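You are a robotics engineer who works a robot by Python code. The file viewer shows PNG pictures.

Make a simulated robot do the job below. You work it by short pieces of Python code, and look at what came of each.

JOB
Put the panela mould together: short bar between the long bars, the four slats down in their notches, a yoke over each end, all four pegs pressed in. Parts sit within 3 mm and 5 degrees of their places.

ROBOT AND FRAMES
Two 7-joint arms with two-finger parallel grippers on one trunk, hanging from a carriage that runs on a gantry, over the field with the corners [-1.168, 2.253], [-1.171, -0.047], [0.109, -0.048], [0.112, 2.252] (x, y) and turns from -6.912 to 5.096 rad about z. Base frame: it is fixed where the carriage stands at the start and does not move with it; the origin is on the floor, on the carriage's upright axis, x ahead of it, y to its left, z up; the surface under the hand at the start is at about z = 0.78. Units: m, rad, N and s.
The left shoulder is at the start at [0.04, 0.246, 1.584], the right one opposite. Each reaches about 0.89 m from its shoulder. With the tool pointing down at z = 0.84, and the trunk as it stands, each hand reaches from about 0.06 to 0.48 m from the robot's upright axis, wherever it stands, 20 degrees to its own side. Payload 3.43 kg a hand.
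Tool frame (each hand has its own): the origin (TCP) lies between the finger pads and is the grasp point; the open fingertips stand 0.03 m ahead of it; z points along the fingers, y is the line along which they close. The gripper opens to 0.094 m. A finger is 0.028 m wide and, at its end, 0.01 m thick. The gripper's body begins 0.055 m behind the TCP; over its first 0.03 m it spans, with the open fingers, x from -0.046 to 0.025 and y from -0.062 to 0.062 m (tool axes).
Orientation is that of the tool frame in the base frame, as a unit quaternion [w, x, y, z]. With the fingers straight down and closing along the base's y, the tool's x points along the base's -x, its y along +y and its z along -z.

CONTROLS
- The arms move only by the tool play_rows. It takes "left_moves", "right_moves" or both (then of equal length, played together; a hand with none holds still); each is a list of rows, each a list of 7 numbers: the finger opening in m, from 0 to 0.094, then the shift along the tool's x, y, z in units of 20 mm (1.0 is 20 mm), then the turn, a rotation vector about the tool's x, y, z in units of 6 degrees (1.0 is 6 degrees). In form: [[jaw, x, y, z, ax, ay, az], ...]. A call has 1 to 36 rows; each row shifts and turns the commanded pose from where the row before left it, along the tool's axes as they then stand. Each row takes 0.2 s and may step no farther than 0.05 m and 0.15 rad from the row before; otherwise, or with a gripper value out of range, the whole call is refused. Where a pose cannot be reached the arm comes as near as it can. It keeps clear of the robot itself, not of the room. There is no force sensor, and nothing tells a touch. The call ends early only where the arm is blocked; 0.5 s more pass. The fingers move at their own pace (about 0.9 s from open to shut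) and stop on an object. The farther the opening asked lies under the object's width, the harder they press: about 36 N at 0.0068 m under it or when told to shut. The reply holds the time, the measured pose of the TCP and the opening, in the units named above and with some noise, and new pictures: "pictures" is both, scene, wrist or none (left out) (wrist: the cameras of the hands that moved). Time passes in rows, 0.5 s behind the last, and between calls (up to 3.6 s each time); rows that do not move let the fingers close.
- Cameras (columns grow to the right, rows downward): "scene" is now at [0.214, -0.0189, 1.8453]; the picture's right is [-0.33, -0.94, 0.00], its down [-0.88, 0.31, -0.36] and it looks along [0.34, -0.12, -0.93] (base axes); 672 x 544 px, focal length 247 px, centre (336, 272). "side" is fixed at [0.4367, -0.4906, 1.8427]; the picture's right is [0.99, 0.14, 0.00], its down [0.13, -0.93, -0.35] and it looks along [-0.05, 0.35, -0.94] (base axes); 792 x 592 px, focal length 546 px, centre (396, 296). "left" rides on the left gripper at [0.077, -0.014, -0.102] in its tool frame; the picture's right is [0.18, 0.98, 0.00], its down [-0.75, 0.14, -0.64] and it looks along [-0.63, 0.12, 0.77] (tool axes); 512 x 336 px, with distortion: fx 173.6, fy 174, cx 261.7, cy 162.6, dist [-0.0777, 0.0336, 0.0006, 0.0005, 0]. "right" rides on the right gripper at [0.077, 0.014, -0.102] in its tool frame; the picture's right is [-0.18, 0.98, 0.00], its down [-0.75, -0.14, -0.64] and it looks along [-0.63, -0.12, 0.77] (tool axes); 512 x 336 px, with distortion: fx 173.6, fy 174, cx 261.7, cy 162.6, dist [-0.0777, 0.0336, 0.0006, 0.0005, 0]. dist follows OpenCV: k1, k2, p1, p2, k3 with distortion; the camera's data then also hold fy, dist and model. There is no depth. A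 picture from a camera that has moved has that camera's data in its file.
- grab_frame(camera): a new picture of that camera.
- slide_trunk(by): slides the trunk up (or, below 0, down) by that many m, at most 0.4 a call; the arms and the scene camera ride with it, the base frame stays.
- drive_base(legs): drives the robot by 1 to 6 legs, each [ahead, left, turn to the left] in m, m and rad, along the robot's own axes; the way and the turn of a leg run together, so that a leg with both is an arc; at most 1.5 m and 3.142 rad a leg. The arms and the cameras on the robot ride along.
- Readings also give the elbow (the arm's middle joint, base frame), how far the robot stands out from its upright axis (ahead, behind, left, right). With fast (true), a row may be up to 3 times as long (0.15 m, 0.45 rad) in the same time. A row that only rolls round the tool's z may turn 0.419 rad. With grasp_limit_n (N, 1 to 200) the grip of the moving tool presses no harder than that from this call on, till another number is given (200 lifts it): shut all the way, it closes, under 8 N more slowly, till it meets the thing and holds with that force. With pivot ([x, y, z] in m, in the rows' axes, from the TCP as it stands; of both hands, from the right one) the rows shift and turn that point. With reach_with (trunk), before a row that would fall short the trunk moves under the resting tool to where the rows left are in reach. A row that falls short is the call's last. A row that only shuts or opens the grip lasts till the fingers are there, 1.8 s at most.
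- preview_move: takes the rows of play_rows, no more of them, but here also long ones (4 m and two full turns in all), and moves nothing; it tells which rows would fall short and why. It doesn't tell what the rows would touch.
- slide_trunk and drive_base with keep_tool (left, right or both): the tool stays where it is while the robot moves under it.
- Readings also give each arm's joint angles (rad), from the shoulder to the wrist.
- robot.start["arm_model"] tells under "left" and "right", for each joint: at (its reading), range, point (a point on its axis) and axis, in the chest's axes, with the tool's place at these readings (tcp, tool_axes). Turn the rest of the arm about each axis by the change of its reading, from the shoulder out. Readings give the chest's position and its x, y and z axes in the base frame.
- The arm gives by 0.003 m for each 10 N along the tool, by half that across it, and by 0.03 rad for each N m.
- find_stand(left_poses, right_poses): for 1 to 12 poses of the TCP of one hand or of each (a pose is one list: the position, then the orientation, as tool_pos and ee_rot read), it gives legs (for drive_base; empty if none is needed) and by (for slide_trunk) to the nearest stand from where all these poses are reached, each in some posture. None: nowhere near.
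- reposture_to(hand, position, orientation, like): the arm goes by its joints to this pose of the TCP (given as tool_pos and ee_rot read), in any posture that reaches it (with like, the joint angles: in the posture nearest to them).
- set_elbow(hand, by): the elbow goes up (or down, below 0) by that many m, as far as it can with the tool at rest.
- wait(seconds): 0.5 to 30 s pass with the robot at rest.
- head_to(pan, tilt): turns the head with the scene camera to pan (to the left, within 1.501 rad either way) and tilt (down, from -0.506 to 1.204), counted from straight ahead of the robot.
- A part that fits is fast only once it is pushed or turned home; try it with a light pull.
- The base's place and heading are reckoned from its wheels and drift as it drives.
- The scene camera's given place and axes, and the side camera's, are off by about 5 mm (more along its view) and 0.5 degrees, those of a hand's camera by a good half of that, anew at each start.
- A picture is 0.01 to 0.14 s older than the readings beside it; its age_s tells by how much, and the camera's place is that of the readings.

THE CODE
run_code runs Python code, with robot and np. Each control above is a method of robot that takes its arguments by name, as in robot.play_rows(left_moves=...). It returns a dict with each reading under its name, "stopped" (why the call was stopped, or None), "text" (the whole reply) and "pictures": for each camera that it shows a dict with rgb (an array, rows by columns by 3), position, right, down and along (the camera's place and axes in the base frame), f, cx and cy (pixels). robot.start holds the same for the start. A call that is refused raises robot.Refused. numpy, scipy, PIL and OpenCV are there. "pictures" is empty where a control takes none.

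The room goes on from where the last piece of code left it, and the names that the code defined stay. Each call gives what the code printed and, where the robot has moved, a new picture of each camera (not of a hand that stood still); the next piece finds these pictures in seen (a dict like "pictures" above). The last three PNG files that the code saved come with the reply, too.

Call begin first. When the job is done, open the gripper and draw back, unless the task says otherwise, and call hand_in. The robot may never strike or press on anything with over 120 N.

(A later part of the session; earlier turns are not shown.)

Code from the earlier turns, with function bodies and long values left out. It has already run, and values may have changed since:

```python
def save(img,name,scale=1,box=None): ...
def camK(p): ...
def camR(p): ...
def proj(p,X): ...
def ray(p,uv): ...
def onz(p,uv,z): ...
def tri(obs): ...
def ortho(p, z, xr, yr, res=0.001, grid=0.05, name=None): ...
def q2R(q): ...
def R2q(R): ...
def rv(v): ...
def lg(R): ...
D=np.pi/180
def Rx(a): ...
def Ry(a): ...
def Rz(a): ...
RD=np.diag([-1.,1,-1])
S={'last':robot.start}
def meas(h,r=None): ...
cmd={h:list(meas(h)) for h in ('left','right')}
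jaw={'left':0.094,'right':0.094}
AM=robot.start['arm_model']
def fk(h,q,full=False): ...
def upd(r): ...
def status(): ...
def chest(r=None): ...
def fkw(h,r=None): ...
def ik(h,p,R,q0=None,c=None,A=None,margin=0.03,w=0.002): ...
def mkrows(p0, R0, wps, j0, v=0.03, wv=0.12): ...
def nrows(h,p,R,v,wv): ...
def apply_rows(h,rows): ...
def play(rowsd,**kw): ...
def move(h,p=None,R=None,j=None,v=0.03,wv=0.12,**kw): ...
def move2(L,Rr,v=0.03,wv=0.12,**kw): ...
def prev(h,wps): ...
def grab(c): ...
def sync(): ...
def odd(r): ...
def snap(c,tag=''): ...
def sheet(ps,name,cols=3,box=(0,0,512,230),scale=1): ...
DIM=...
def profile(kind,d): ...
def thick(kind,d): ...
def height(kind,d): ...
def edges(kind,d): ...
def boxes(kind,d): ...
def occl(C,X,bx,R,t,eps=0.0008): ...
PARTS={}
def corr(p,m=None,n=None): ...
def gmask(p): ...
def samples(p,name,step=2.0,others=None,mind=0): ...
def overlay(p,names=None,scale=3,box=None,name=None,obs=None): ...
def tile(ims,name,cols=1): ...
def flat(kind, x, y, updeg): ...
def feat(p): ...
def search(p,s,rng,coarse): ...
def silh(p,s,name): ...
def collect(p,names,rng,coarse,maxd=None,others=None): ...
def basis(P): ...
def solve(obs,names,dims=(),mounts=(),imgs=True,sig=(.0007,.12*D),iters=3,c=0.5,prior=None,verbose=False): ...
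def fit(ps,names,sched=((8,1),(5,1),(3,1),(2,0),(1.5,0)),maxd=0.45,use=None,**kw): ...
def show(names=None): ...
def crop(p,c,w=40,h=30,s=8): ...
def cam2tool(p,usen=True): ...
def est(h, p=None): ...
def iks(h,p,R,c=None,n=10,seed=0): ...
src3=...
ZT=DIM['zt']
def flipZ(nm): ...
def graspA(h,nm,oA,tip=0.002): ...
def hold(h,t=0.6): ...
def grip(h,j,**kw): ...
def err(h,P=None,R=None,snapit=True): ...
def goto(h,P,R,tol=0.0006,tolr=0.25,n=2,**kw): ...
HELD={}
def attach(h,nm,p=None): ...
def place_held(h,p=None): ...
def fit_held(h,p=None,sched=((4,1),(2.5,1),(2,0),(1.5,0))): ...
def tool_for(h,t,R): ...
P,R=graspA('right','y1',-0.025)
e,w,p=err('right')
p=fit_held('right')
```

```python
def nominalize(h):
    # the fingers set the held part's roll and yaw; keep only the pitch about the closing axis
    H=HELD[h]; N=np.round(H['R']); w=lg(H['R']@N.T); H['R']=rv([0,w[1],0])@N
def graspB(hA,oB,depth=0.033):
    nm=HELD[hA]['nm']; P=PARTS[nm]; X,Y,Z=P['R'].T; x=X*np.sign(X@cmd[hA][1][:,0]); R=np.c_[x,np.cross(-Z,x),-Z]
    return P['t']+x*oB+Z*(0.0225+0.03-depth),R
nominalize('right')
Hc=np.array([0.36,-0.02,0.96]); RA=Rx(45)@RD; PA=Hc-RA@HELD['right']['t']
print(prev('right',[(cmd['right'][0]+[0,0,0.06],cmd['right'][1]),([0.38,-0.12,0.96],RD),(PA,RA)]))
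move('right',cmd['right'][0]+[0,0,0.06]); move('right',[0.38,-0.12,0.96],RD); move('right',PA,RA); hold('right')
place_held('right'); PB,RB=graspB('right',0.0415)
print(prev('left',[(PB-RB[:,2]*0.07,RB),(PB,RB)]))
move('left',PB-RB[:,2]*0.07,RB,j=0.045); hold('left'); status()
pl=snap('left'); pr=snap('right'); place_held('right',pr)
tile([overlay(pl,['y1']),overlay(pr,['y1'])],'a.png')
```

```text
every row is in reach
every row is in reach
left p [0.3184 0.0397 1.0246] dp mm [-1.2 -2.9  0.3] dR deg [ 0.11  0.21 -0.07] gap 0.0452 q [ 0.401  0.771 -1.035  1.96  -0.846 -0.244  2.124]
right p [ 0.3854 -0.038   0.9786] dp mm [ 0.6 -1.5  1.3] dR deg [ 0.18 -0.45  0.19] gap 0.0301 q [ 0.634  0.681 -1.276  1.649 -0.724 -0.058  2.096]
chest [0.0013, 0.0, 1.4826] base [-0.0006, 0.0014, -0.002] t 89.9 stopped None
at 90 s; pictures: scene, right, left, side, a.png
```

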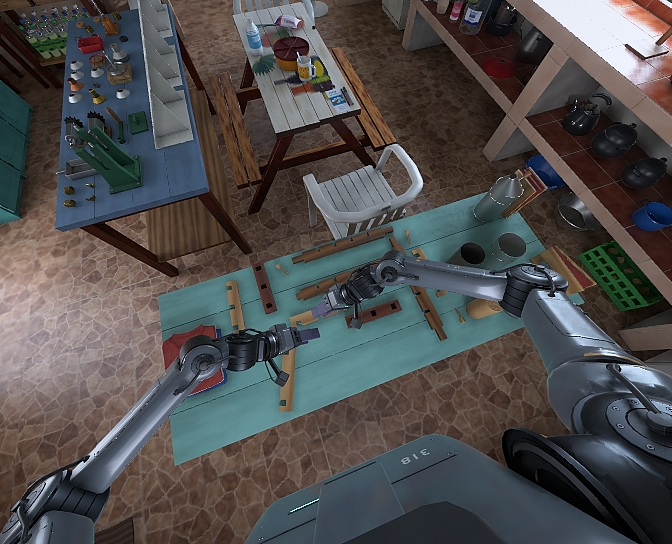

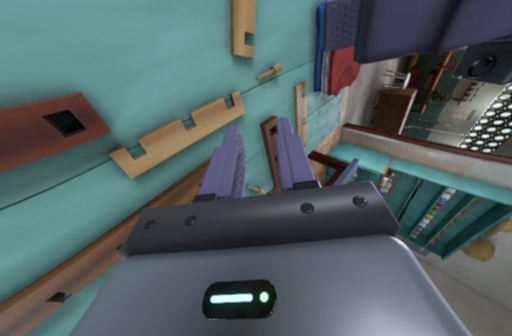

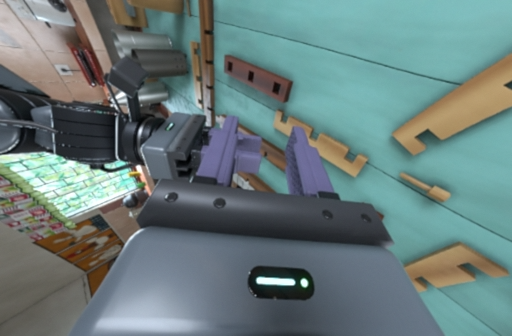

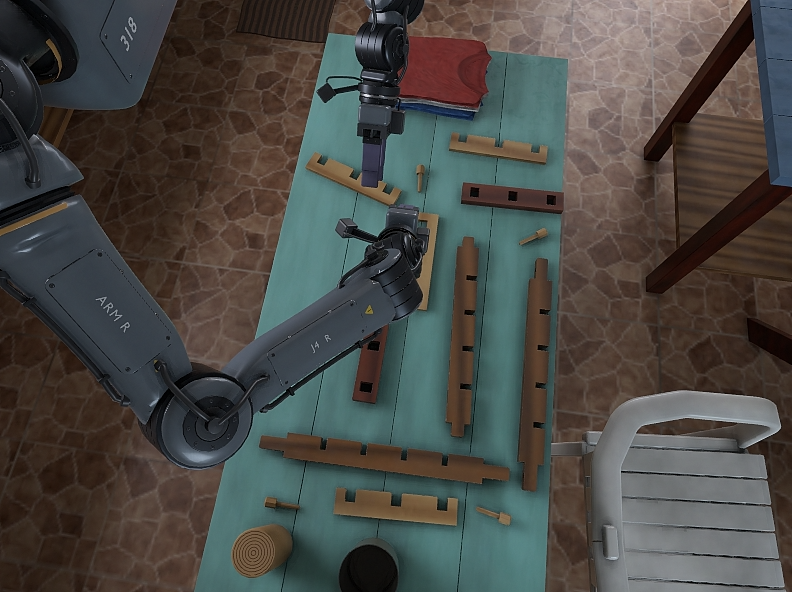

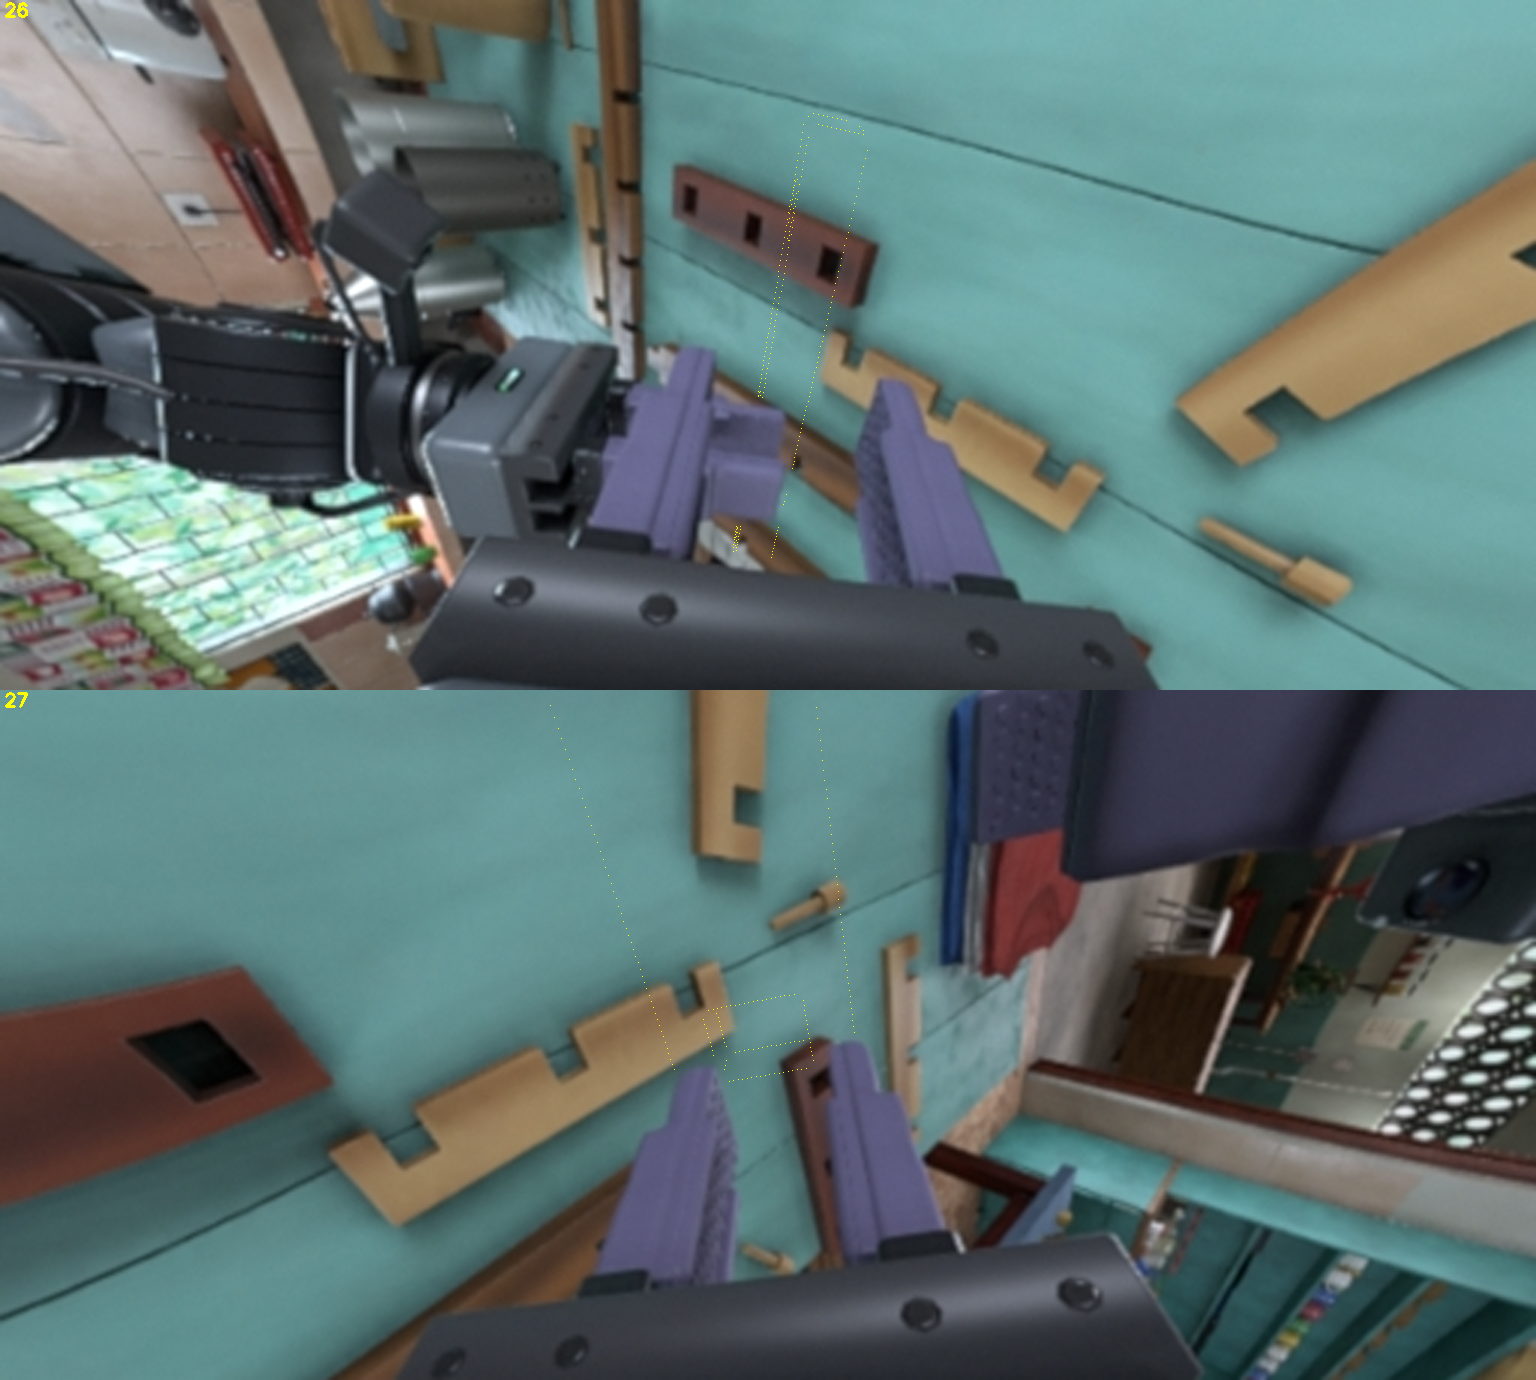

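```python
HELD.clear()
tile([crop(pl,(235,150),50,40,7),crop(pl,(300,160),50,40,7)],'b.png',2)
move('left',[0.33,0.2,0.99],RD,j=0.094)
PARTS['y1']=flat('y',0.352,-0.219,180)
move('right',[0.36,-0.15,0.95],RD,j=0.07); move('right',[0.36,-0.21,0.89],RD); hold('right'); p1=snap('right')
move('right',[0.352,-0.21,0.87],Rz(90)@RD); hold('right'); p2=snap('right')
print(fit([p1,p2],['y1'],use=['y1','s1','S','L1'],sched=((12,1),(8,1),(5,1),(3,1),(2,0),(1.5,0)))); show(['y1'])
tile([overlay(p1),overlay(p2)],'a.png')
```

```text
(1950, np.float64(0.14450999620669497))
y1 flat t [ 349.3 -218.2  788.6] X hdg -90.97 Xz 0.00 Yz 90.00 Zz 0.00
at 99 s; pictures: scene, right, left, side, b.png, a.png
```

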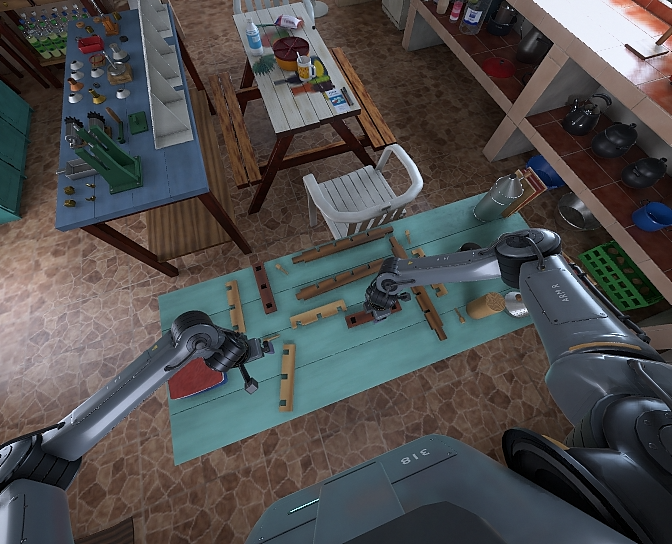

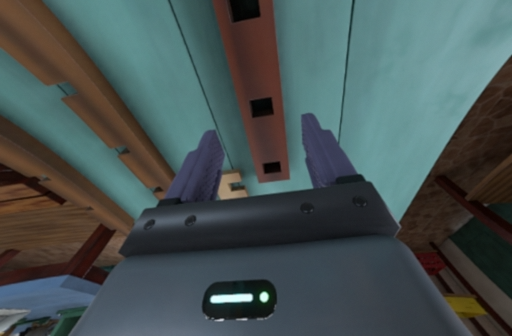

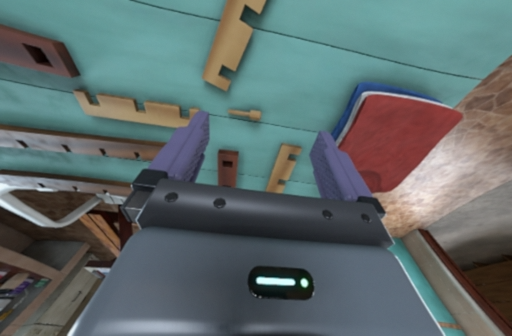

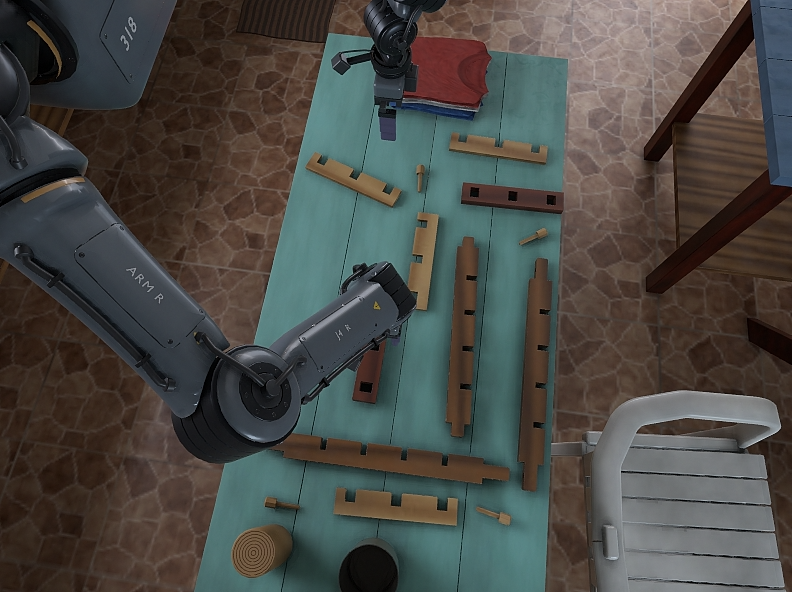

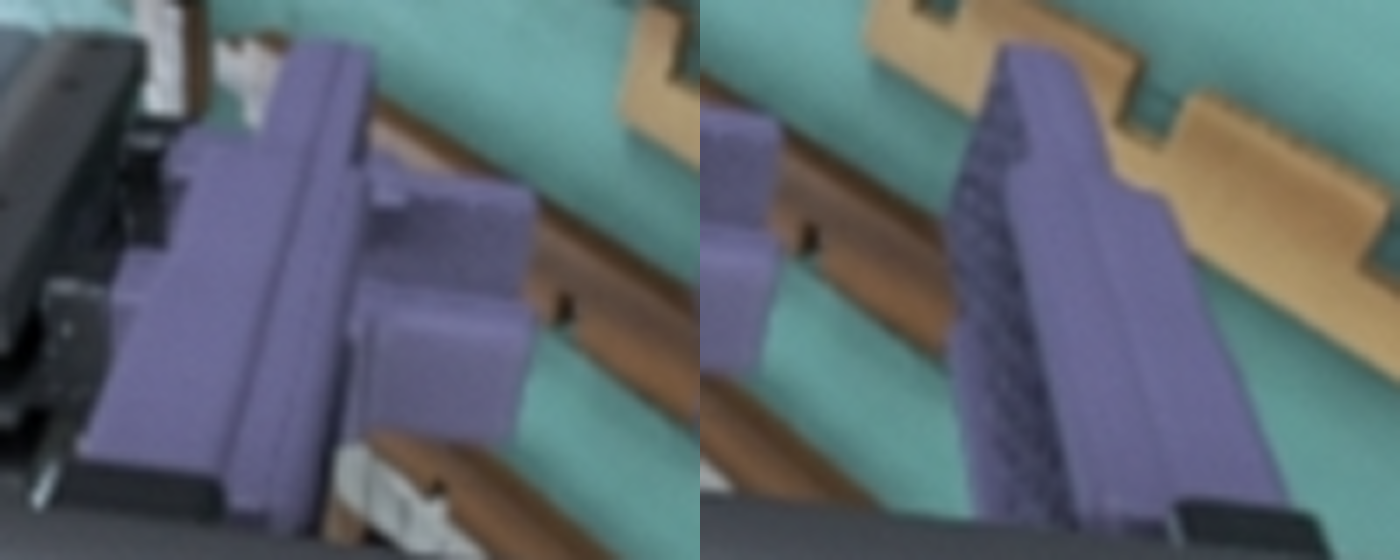

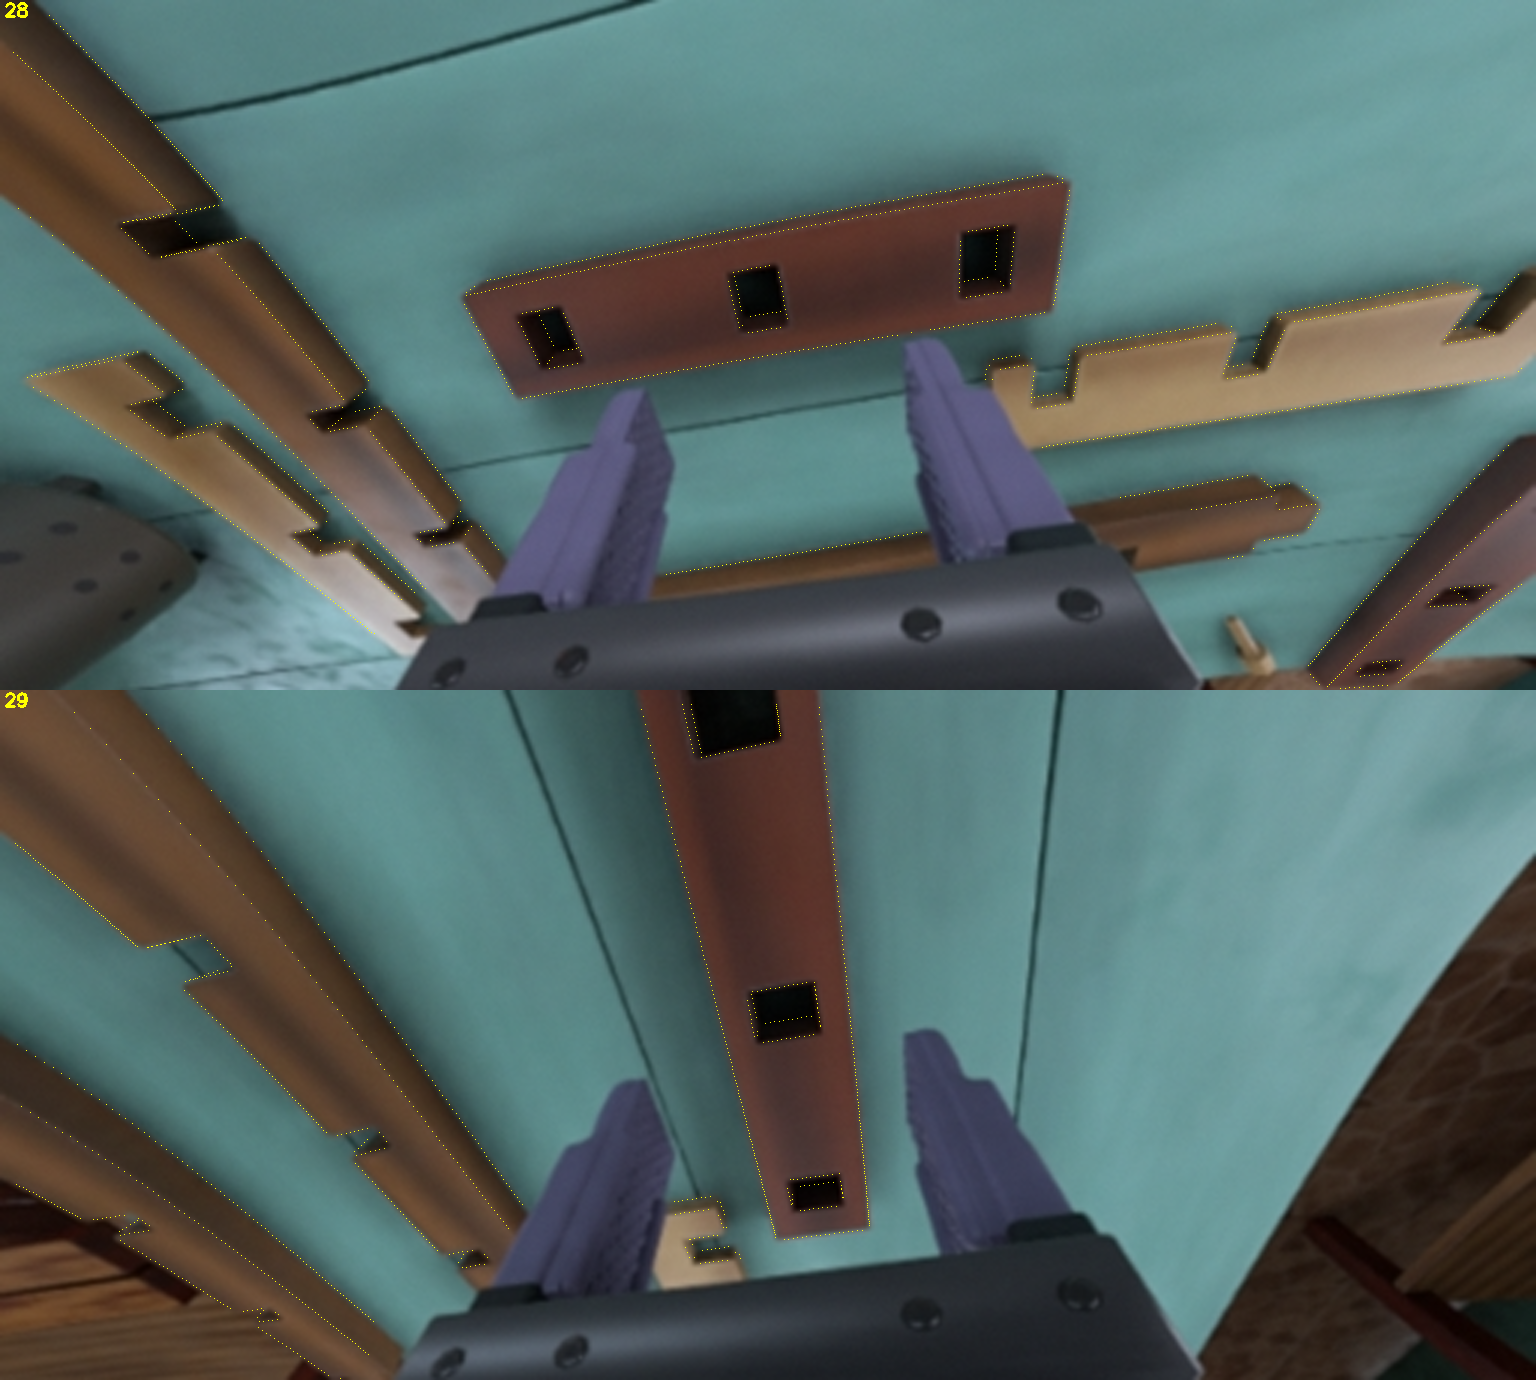

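```python
P,R=graspA('right','y1',-0.025)
move('right',P+[0,0,0.006],R,v=0.015)
p=goto('right',P+[0,0,0.001],R,v=0.005,tol=0.001)
grip('right',0.03); hold('right',.4); p=snap('right'); attach('right','y1',p); fit_held('right',p); T=[p]
move('right',cmd['right'][0]+[0,0,0.008],v=0.004)
for i in range(7):
    p=fit_held('right'); T.append(p); print('   gap',S['last']['right_finger_gap'],S['last']['clock'],odd(S['last'])); hold('right',.6)
sheet(T,'a.png',4,(190,40,330,200),2.5)
move('right',cmd['right'][0]-[0,0,0.007],v=0.004); status()
```

```text
right goto err mm [ 0.3 -0.4  0.8] deg [ 0.4  -0.07 -0.17]
held y1 (186, np.float64(0.11391561607320655)) t [24.8 -0.7 24.7] change [ 0.5 -0.3 -0.1] rot change [ 0.07 -0.1   0.05]
held y1 (196, np.float64(0.10953415310339809)) t [24.7 -0.7 24.8] change [-0.1 -0.   0.1] rot change [ 0.81 -0.35 -0.09]
   gap 0.044 106.2 []
held y1 (195, np.float64(0.1132070934468034)) t [24.7 -0.7 24.8] change [ 0.  -0.  -0.1] rot change [0.02 0.07 0.02]
   gap 0.044 106.9 []
held y1 (195, np.float64(0.1107441179136664)) t [24.7 -0.8 24.9] change [-0.  -0.   0.1] rot change [ 0.04 -0.13 -0.03]
   gap 0.044 107.6 []
held y1 (196, np.float64(0.11532152236937737)) t [24.7 -0.7 24.8] change [ 0.   0.  -0.1] rot change [0.   0.1  0.01]
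   gap 0.044 108.3 []
held y1 (197, np.float64(0.1295293987745968)) t [24.7 -0.7 24.8] change [ 0. -0.  0.] rot change [-0.23 -0.03  0.01]
   gap 0.044 109.0 []
held y1 (195, np.float64(0.10874794907670071)) t [24.7 -0.7 24.8] change [ 0.  0. -0.] rot change [ 0.02  0.01 -0.  ]
   gap 0.044 109.7 []
held y1 (196, np.float64(0.10059954639816204)) t [24.7 -0.8 24.8] change [-0. -0.  0.] rot change [ 0.19 -0.07  0.02]
   gap 0.044 110.4 []
left p [0.3283 0.2002 0.99  ] dp mm [-1.7  0.2 -0. ] dR deg [ 0.   -0.11  0.  ] gap 0.0938 q [ 0.756  0.789 -1.325  1.941 -1.412 -0.646  2.597]
right p [ 0.3508 -0.1945  0.8154] dp mm [ 1.8 -1.8  1.6] dR deg [ 0.19  0.18 -0.35] gap 0.044 q [ 0.887  0.529 -1.923  1.356 -0.737 -0.419  0.768]
chest [0.0002, -0.0, 1.4808] base [-0.0006, 0.0014, -0.002] t 111.8 stopped None
at 112 s; pictures: scene, right, side, a.png
```

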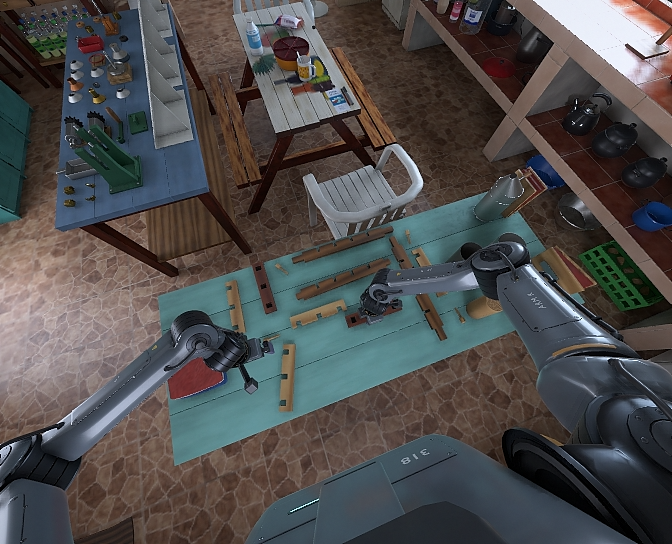

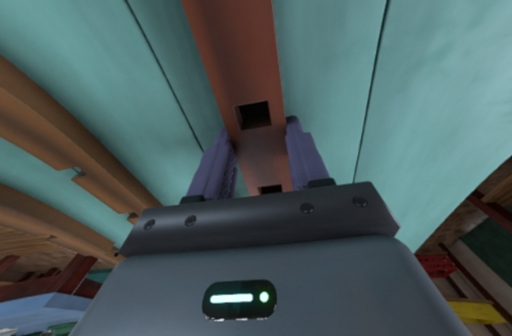

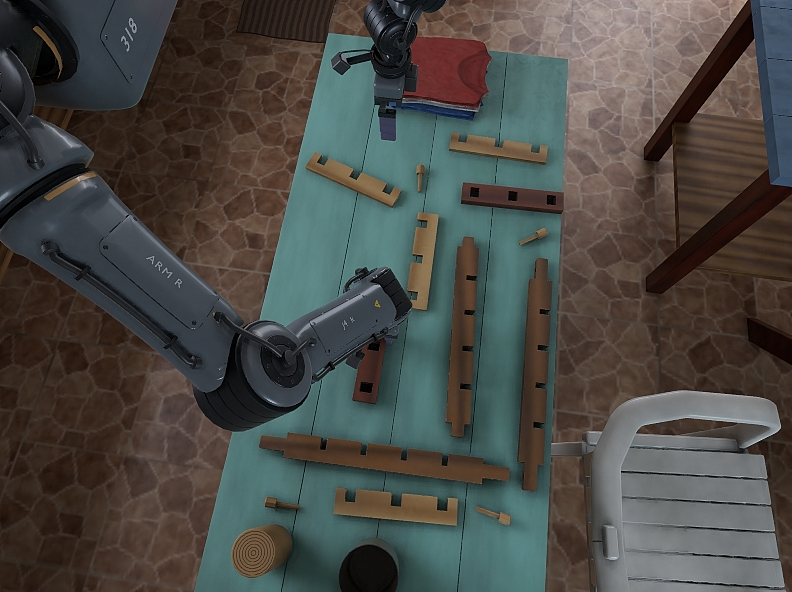

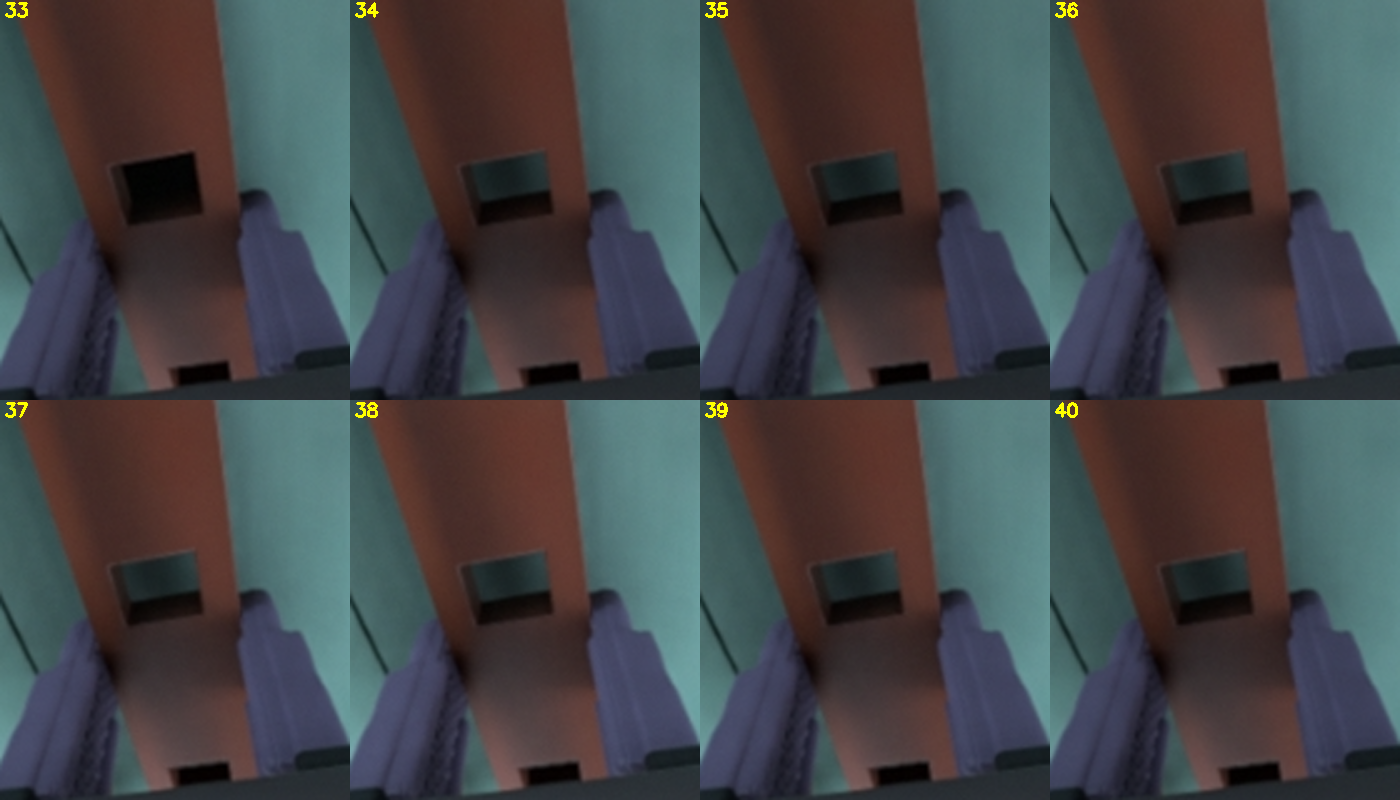

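```python
def chk(t):
    print(t,'gap',S['last']['right_finger_gap'],end=' '); return fit_held('right')
T=[]
move('right',cmd['right'][0]+[0,0,0.005],v=0.004); T.append(chk('slow'))
print(prev('right',[(cmd['right'][0]+[0,0,0.06],cmd['right'][1]),([0.38,-0.12,0.96],RD),(PA,RA)]))
hold('right'); T.append(chk('after preview'))
move('right',cmd['right'][0]+[0,0,0.015],v=0.03); T.append(chk('15mm in one row'))
move('right',cmd['right'][0]-[0,0,0.015],v=0.03); T.append(chk('down'))
move('right',cmd['right'][0]+[0,0,0.029],v=0.03); T.append(chk('29mm in one row'))
move('right',cmd['right'][0]-[0,0,0.029],v=0.015); T.append(chk('down'))
sheet(T,'a.png',3,(190,40,330,200),2.5)
move('right',cmd['right'][0]-[0,0,0.005],v=0.004); status()
```

```text
slow gap 0.044 held y1 (198, np.float64(0.12539616085078098)) t [24.7 -0.7 24.8] change [0. 0. 0.] rot change [-0.02  0.22  0.01]
every row is in reach
after preview gap 0.044 held y1 (199, np.float64(0.1318452400039238)) t [24.7 -0.8 24.8] change [-0. -0.  0.] rot change [-0.05 -0.06  0.02]
15mm in one row gap 0.044 held y1 (183, np.float64(0.14671450473604944)) t [25.2 -0.5 24.1] change [ 0.4  0.2 -0.7] rot change [ 0.52 -1.61 -0.41]
down gap 0.044 held y1 (200, np.float64(0.11713756563074446)) t [24.7 -0.8 24.9] change [-0.5 -0.2  0.8] rot change [-0.22  1.62  0.41]
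29mm in one row gap 0.044 held y1 (189, np.float64(0.12699795104869122)) t [25.  -0.6 24.5] change [ 0.3  0.1 -0.4] rot change [ 0.74 -0.95 -0.22]
down gap 0.044 held y1 (197, np.float64(0.12167116339148074)) t [24.7 -0.7 24.8] change [-0.3 -0.1  0.4] rot change [-0.97  0.92  0.22]
left p [0.3284 0.2002 0.9898] dp mm [-1.6  0.2 -0.2] dR deg [ 0.   -0.11  0.  ] gap 0.0938 q [ 0.752  0.789 -1.325  1.937 -1.407 -0.649  2.592]
right p [ 0.3503 -0.1938  0.8148] dp mm [ 1.3 -1.1  1. ] dR deg [ 0.27 -0.23 -0.19] gap 0.044 q [ 0.881  0.527 -1.923  1.354 -0.73  -0.428  0.763]
chest [-0.0015, -0.0001, 1.4819] base [-0.0006, 0.0014, -0.002] t 116.6 stopped None
at 117 s; pictures: scene, side, a.png
```

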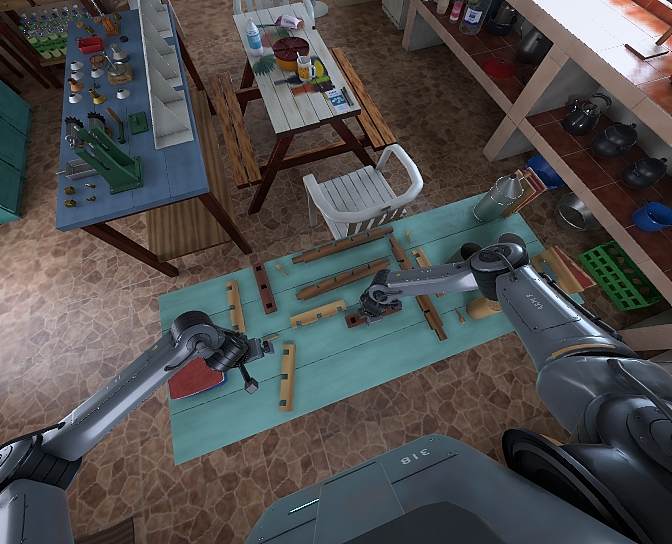

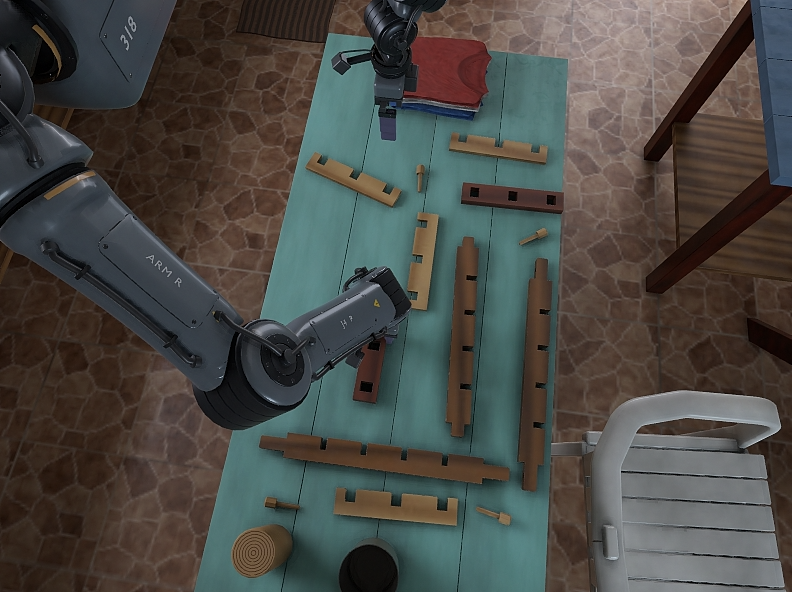

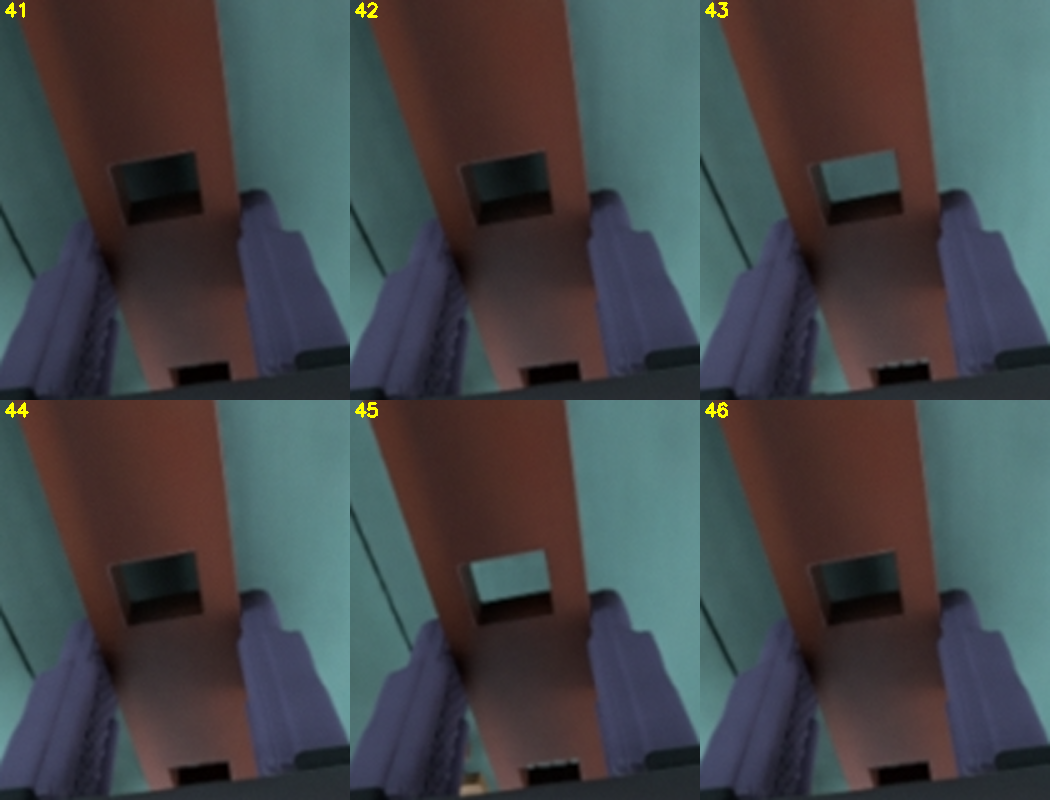

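```python
def gap(h): return S['last'][h+'_finger_gap']
def carry(h,P=None,R=None,v=0.025,wv=0.1,**kw):
    g=gap(h); move(h,P,R,v=v,wv=wv,**kw)
    if abs(gap(h)-g)>0.002: raise RuntimeError('grip changed %s %s'%(g,gap(h)))
grip('right',0.0); print(gap('right'))
for dz in (0.03,0.03,0.03,0.03):
    carry('right',cmd['right'][0]+[0,0,dz],v=0.015); print(cmd['right'][0],gap('right'))
carry('right',[0.38,-0.15,0.95],RD); print(gap('right'))
p=fit_held('right'); nominalize('right')
PA=Hc-RA@HELD['right']['t']
carry('right',PA,RA); hold('right')
place_held('right'); PB,RB=graspB('right',0.0415)
move('left',PB-RB[:,2]*0.07,RB,j=0.045); hold('left'); status()
pl=snap('left'); pr=snap('right'); place_held('right',pr)
tile([overlay(pl,['y1']),overlay(pr,['y1'])],'a.png')
```

```text
0.044
[ 0.349  -0.1927  0.8438] 0.044
[ 0.349  -0.1927  0.8738] 0.044
[ 0.349  -0.1927  0.9038] 0.044
[ 0.349  -0.1927  0.9338] 0.044
0.044
held y1 (208, np.float64(0.2107262488307256)) t [25.1 -0.5 24.7] change [ 0.4  0.3 -0.2] rot change [ 0.6  -0.36 -0.19]
left p [0.3171 0.0443 1.0237] dp mm [-0.6  0.8 -0.4] dR deg [-0.16  0.23  0.12] gap 0.0454 q [ 0.517  0.82  -1.197  1.967 -0.744 -0.195  2.182]
right p [ 0.3841 -0.0374  0.978 ] dp mm [-1.  -0.3  0.2] dR deg [-0.08  0.11  0.04] gap 0.044 q [ 0.688  0.688 -1.353  1.653 -0.686 -0.037  2.136]
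chest [0.0, -0.0004, 1.4823] base [-0.0006, 0.0014, -0.002] t 130.0 stopped None
at 130 s; pictures: scene, right, left, side, a.png
```

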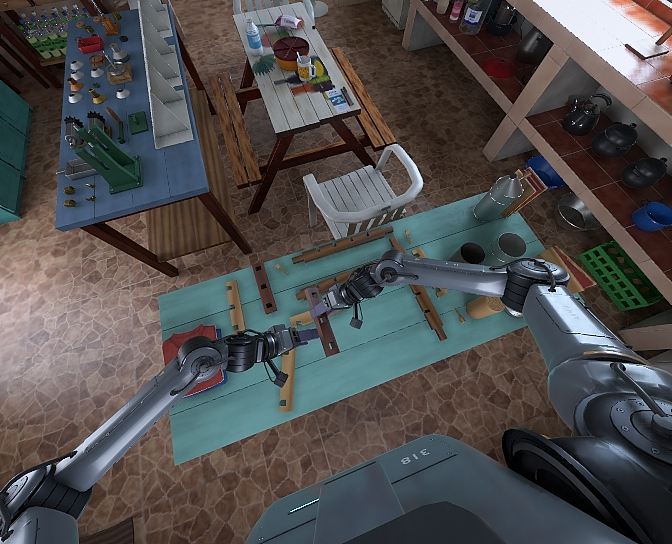

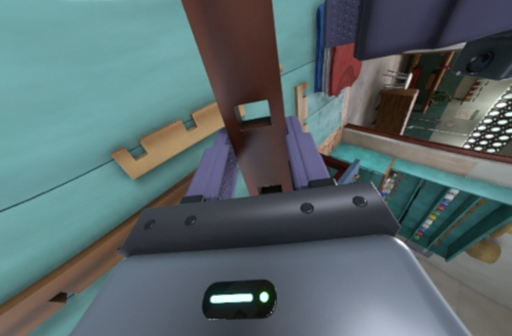

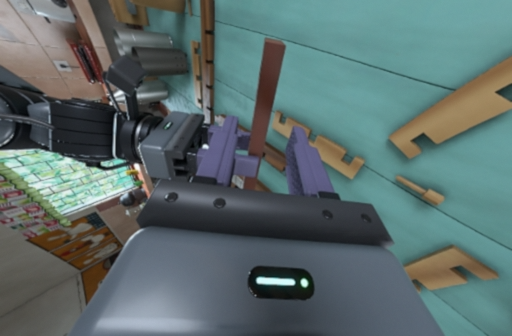

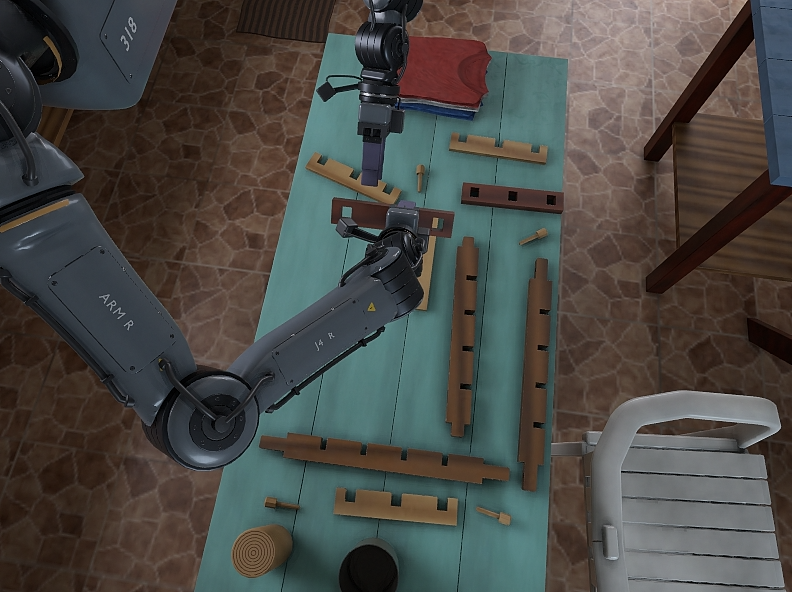

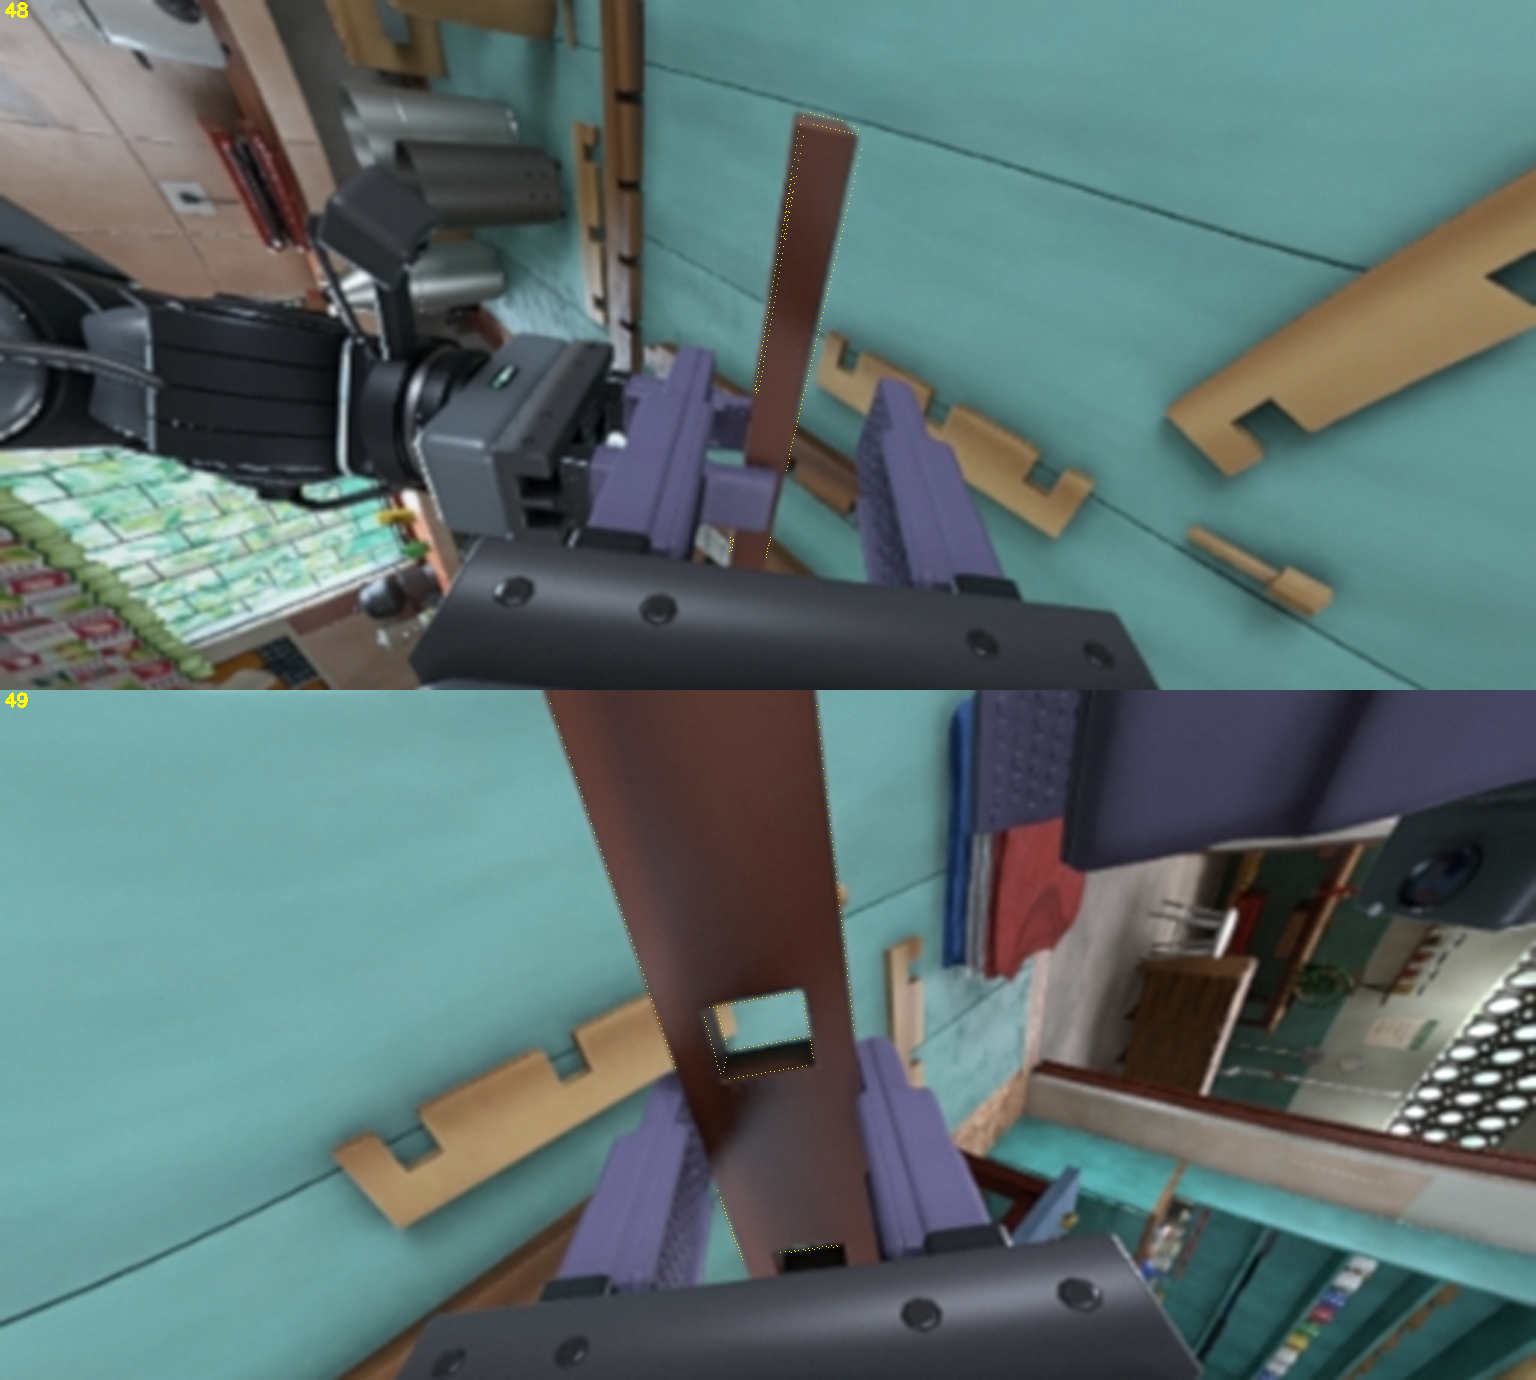

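```python
def other(h): return 'left' if h=='right' else 'right'
def rel_fit(hA,verbose=True,sched=((4,1),(2.5,1),(2,0),(1.5,0))):
    hB=other(hA); pa=snap(hA); pb=snap(hB); place_held(hA,pa); nm=HELD[hA]['nm']
    res=fit([pa,pb],[nm],sched=sched)
    if verbose: print('two-view',res,'n',np.round(pa['n'][:3]*1e3,1),np.round(pb['n'][:3]*1e3,1))
    return pa,pb
def intool(p,nm):
    a,R=cam2tool(p); P=PARTS[nm]; return R.T@(P['t']-a),R.T@P['R']
def angs(R): return np.round(lg(R@np.round(R).T)/D,2)
pa,pb=rel_fit('right')
for p in (pa,pb): t,Rr=intool(p,'y1'); print(p['cam'],t*1e3,angs(Rr))
place_held('right',pa); PB,RB=graspB('right',0.0415)
pb=goto('left',PB,RB,v=0.012); pa=snap('right'); place_held('right',pa); status()
tile([overlay(pb,['y1']),overlay(pa,['y1'])],'a.png')
```

```text
two-view (350, np.float64(0.19619783792907208)) n [0.5 0.  0.3] [-0.5 -0.  -0.3]
right [25.4201 -0.4925 24.1792] [ 0.25  0.15 -0.09]
left [-43.321   -0.8254  89.2566] [ 0.18 -0.06 -0.48]
left goto err mm [-0.   1.   0.6] deg [ 0.41 -0.15  0.24]
left p [ 0.3183 -0.0051  0.9747] dp mm [-1.6  0.7  0.2] dR deg [ 0.21 -0.08  0.16] gap 0.0454 q [ 0.506  0.653 -1.274  1.791 -0.668 -0.243  2.101]
right p [ 0.3841 -0.0374  0.978 ] dp mm [-1.  -0.3  0.2] dR deg [-0.08  0.11  0.04] gap 0.044 q [ 0.688  0.689 -1.353  1.655 -0.688 -0.037  2.138]
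chest [0.0, -0.0004, 1.4817] base [-0.0006, 0.0014, -0.002] t 134.3 stopped None
at 134 s; pictures: scene, left, side, a.png
```

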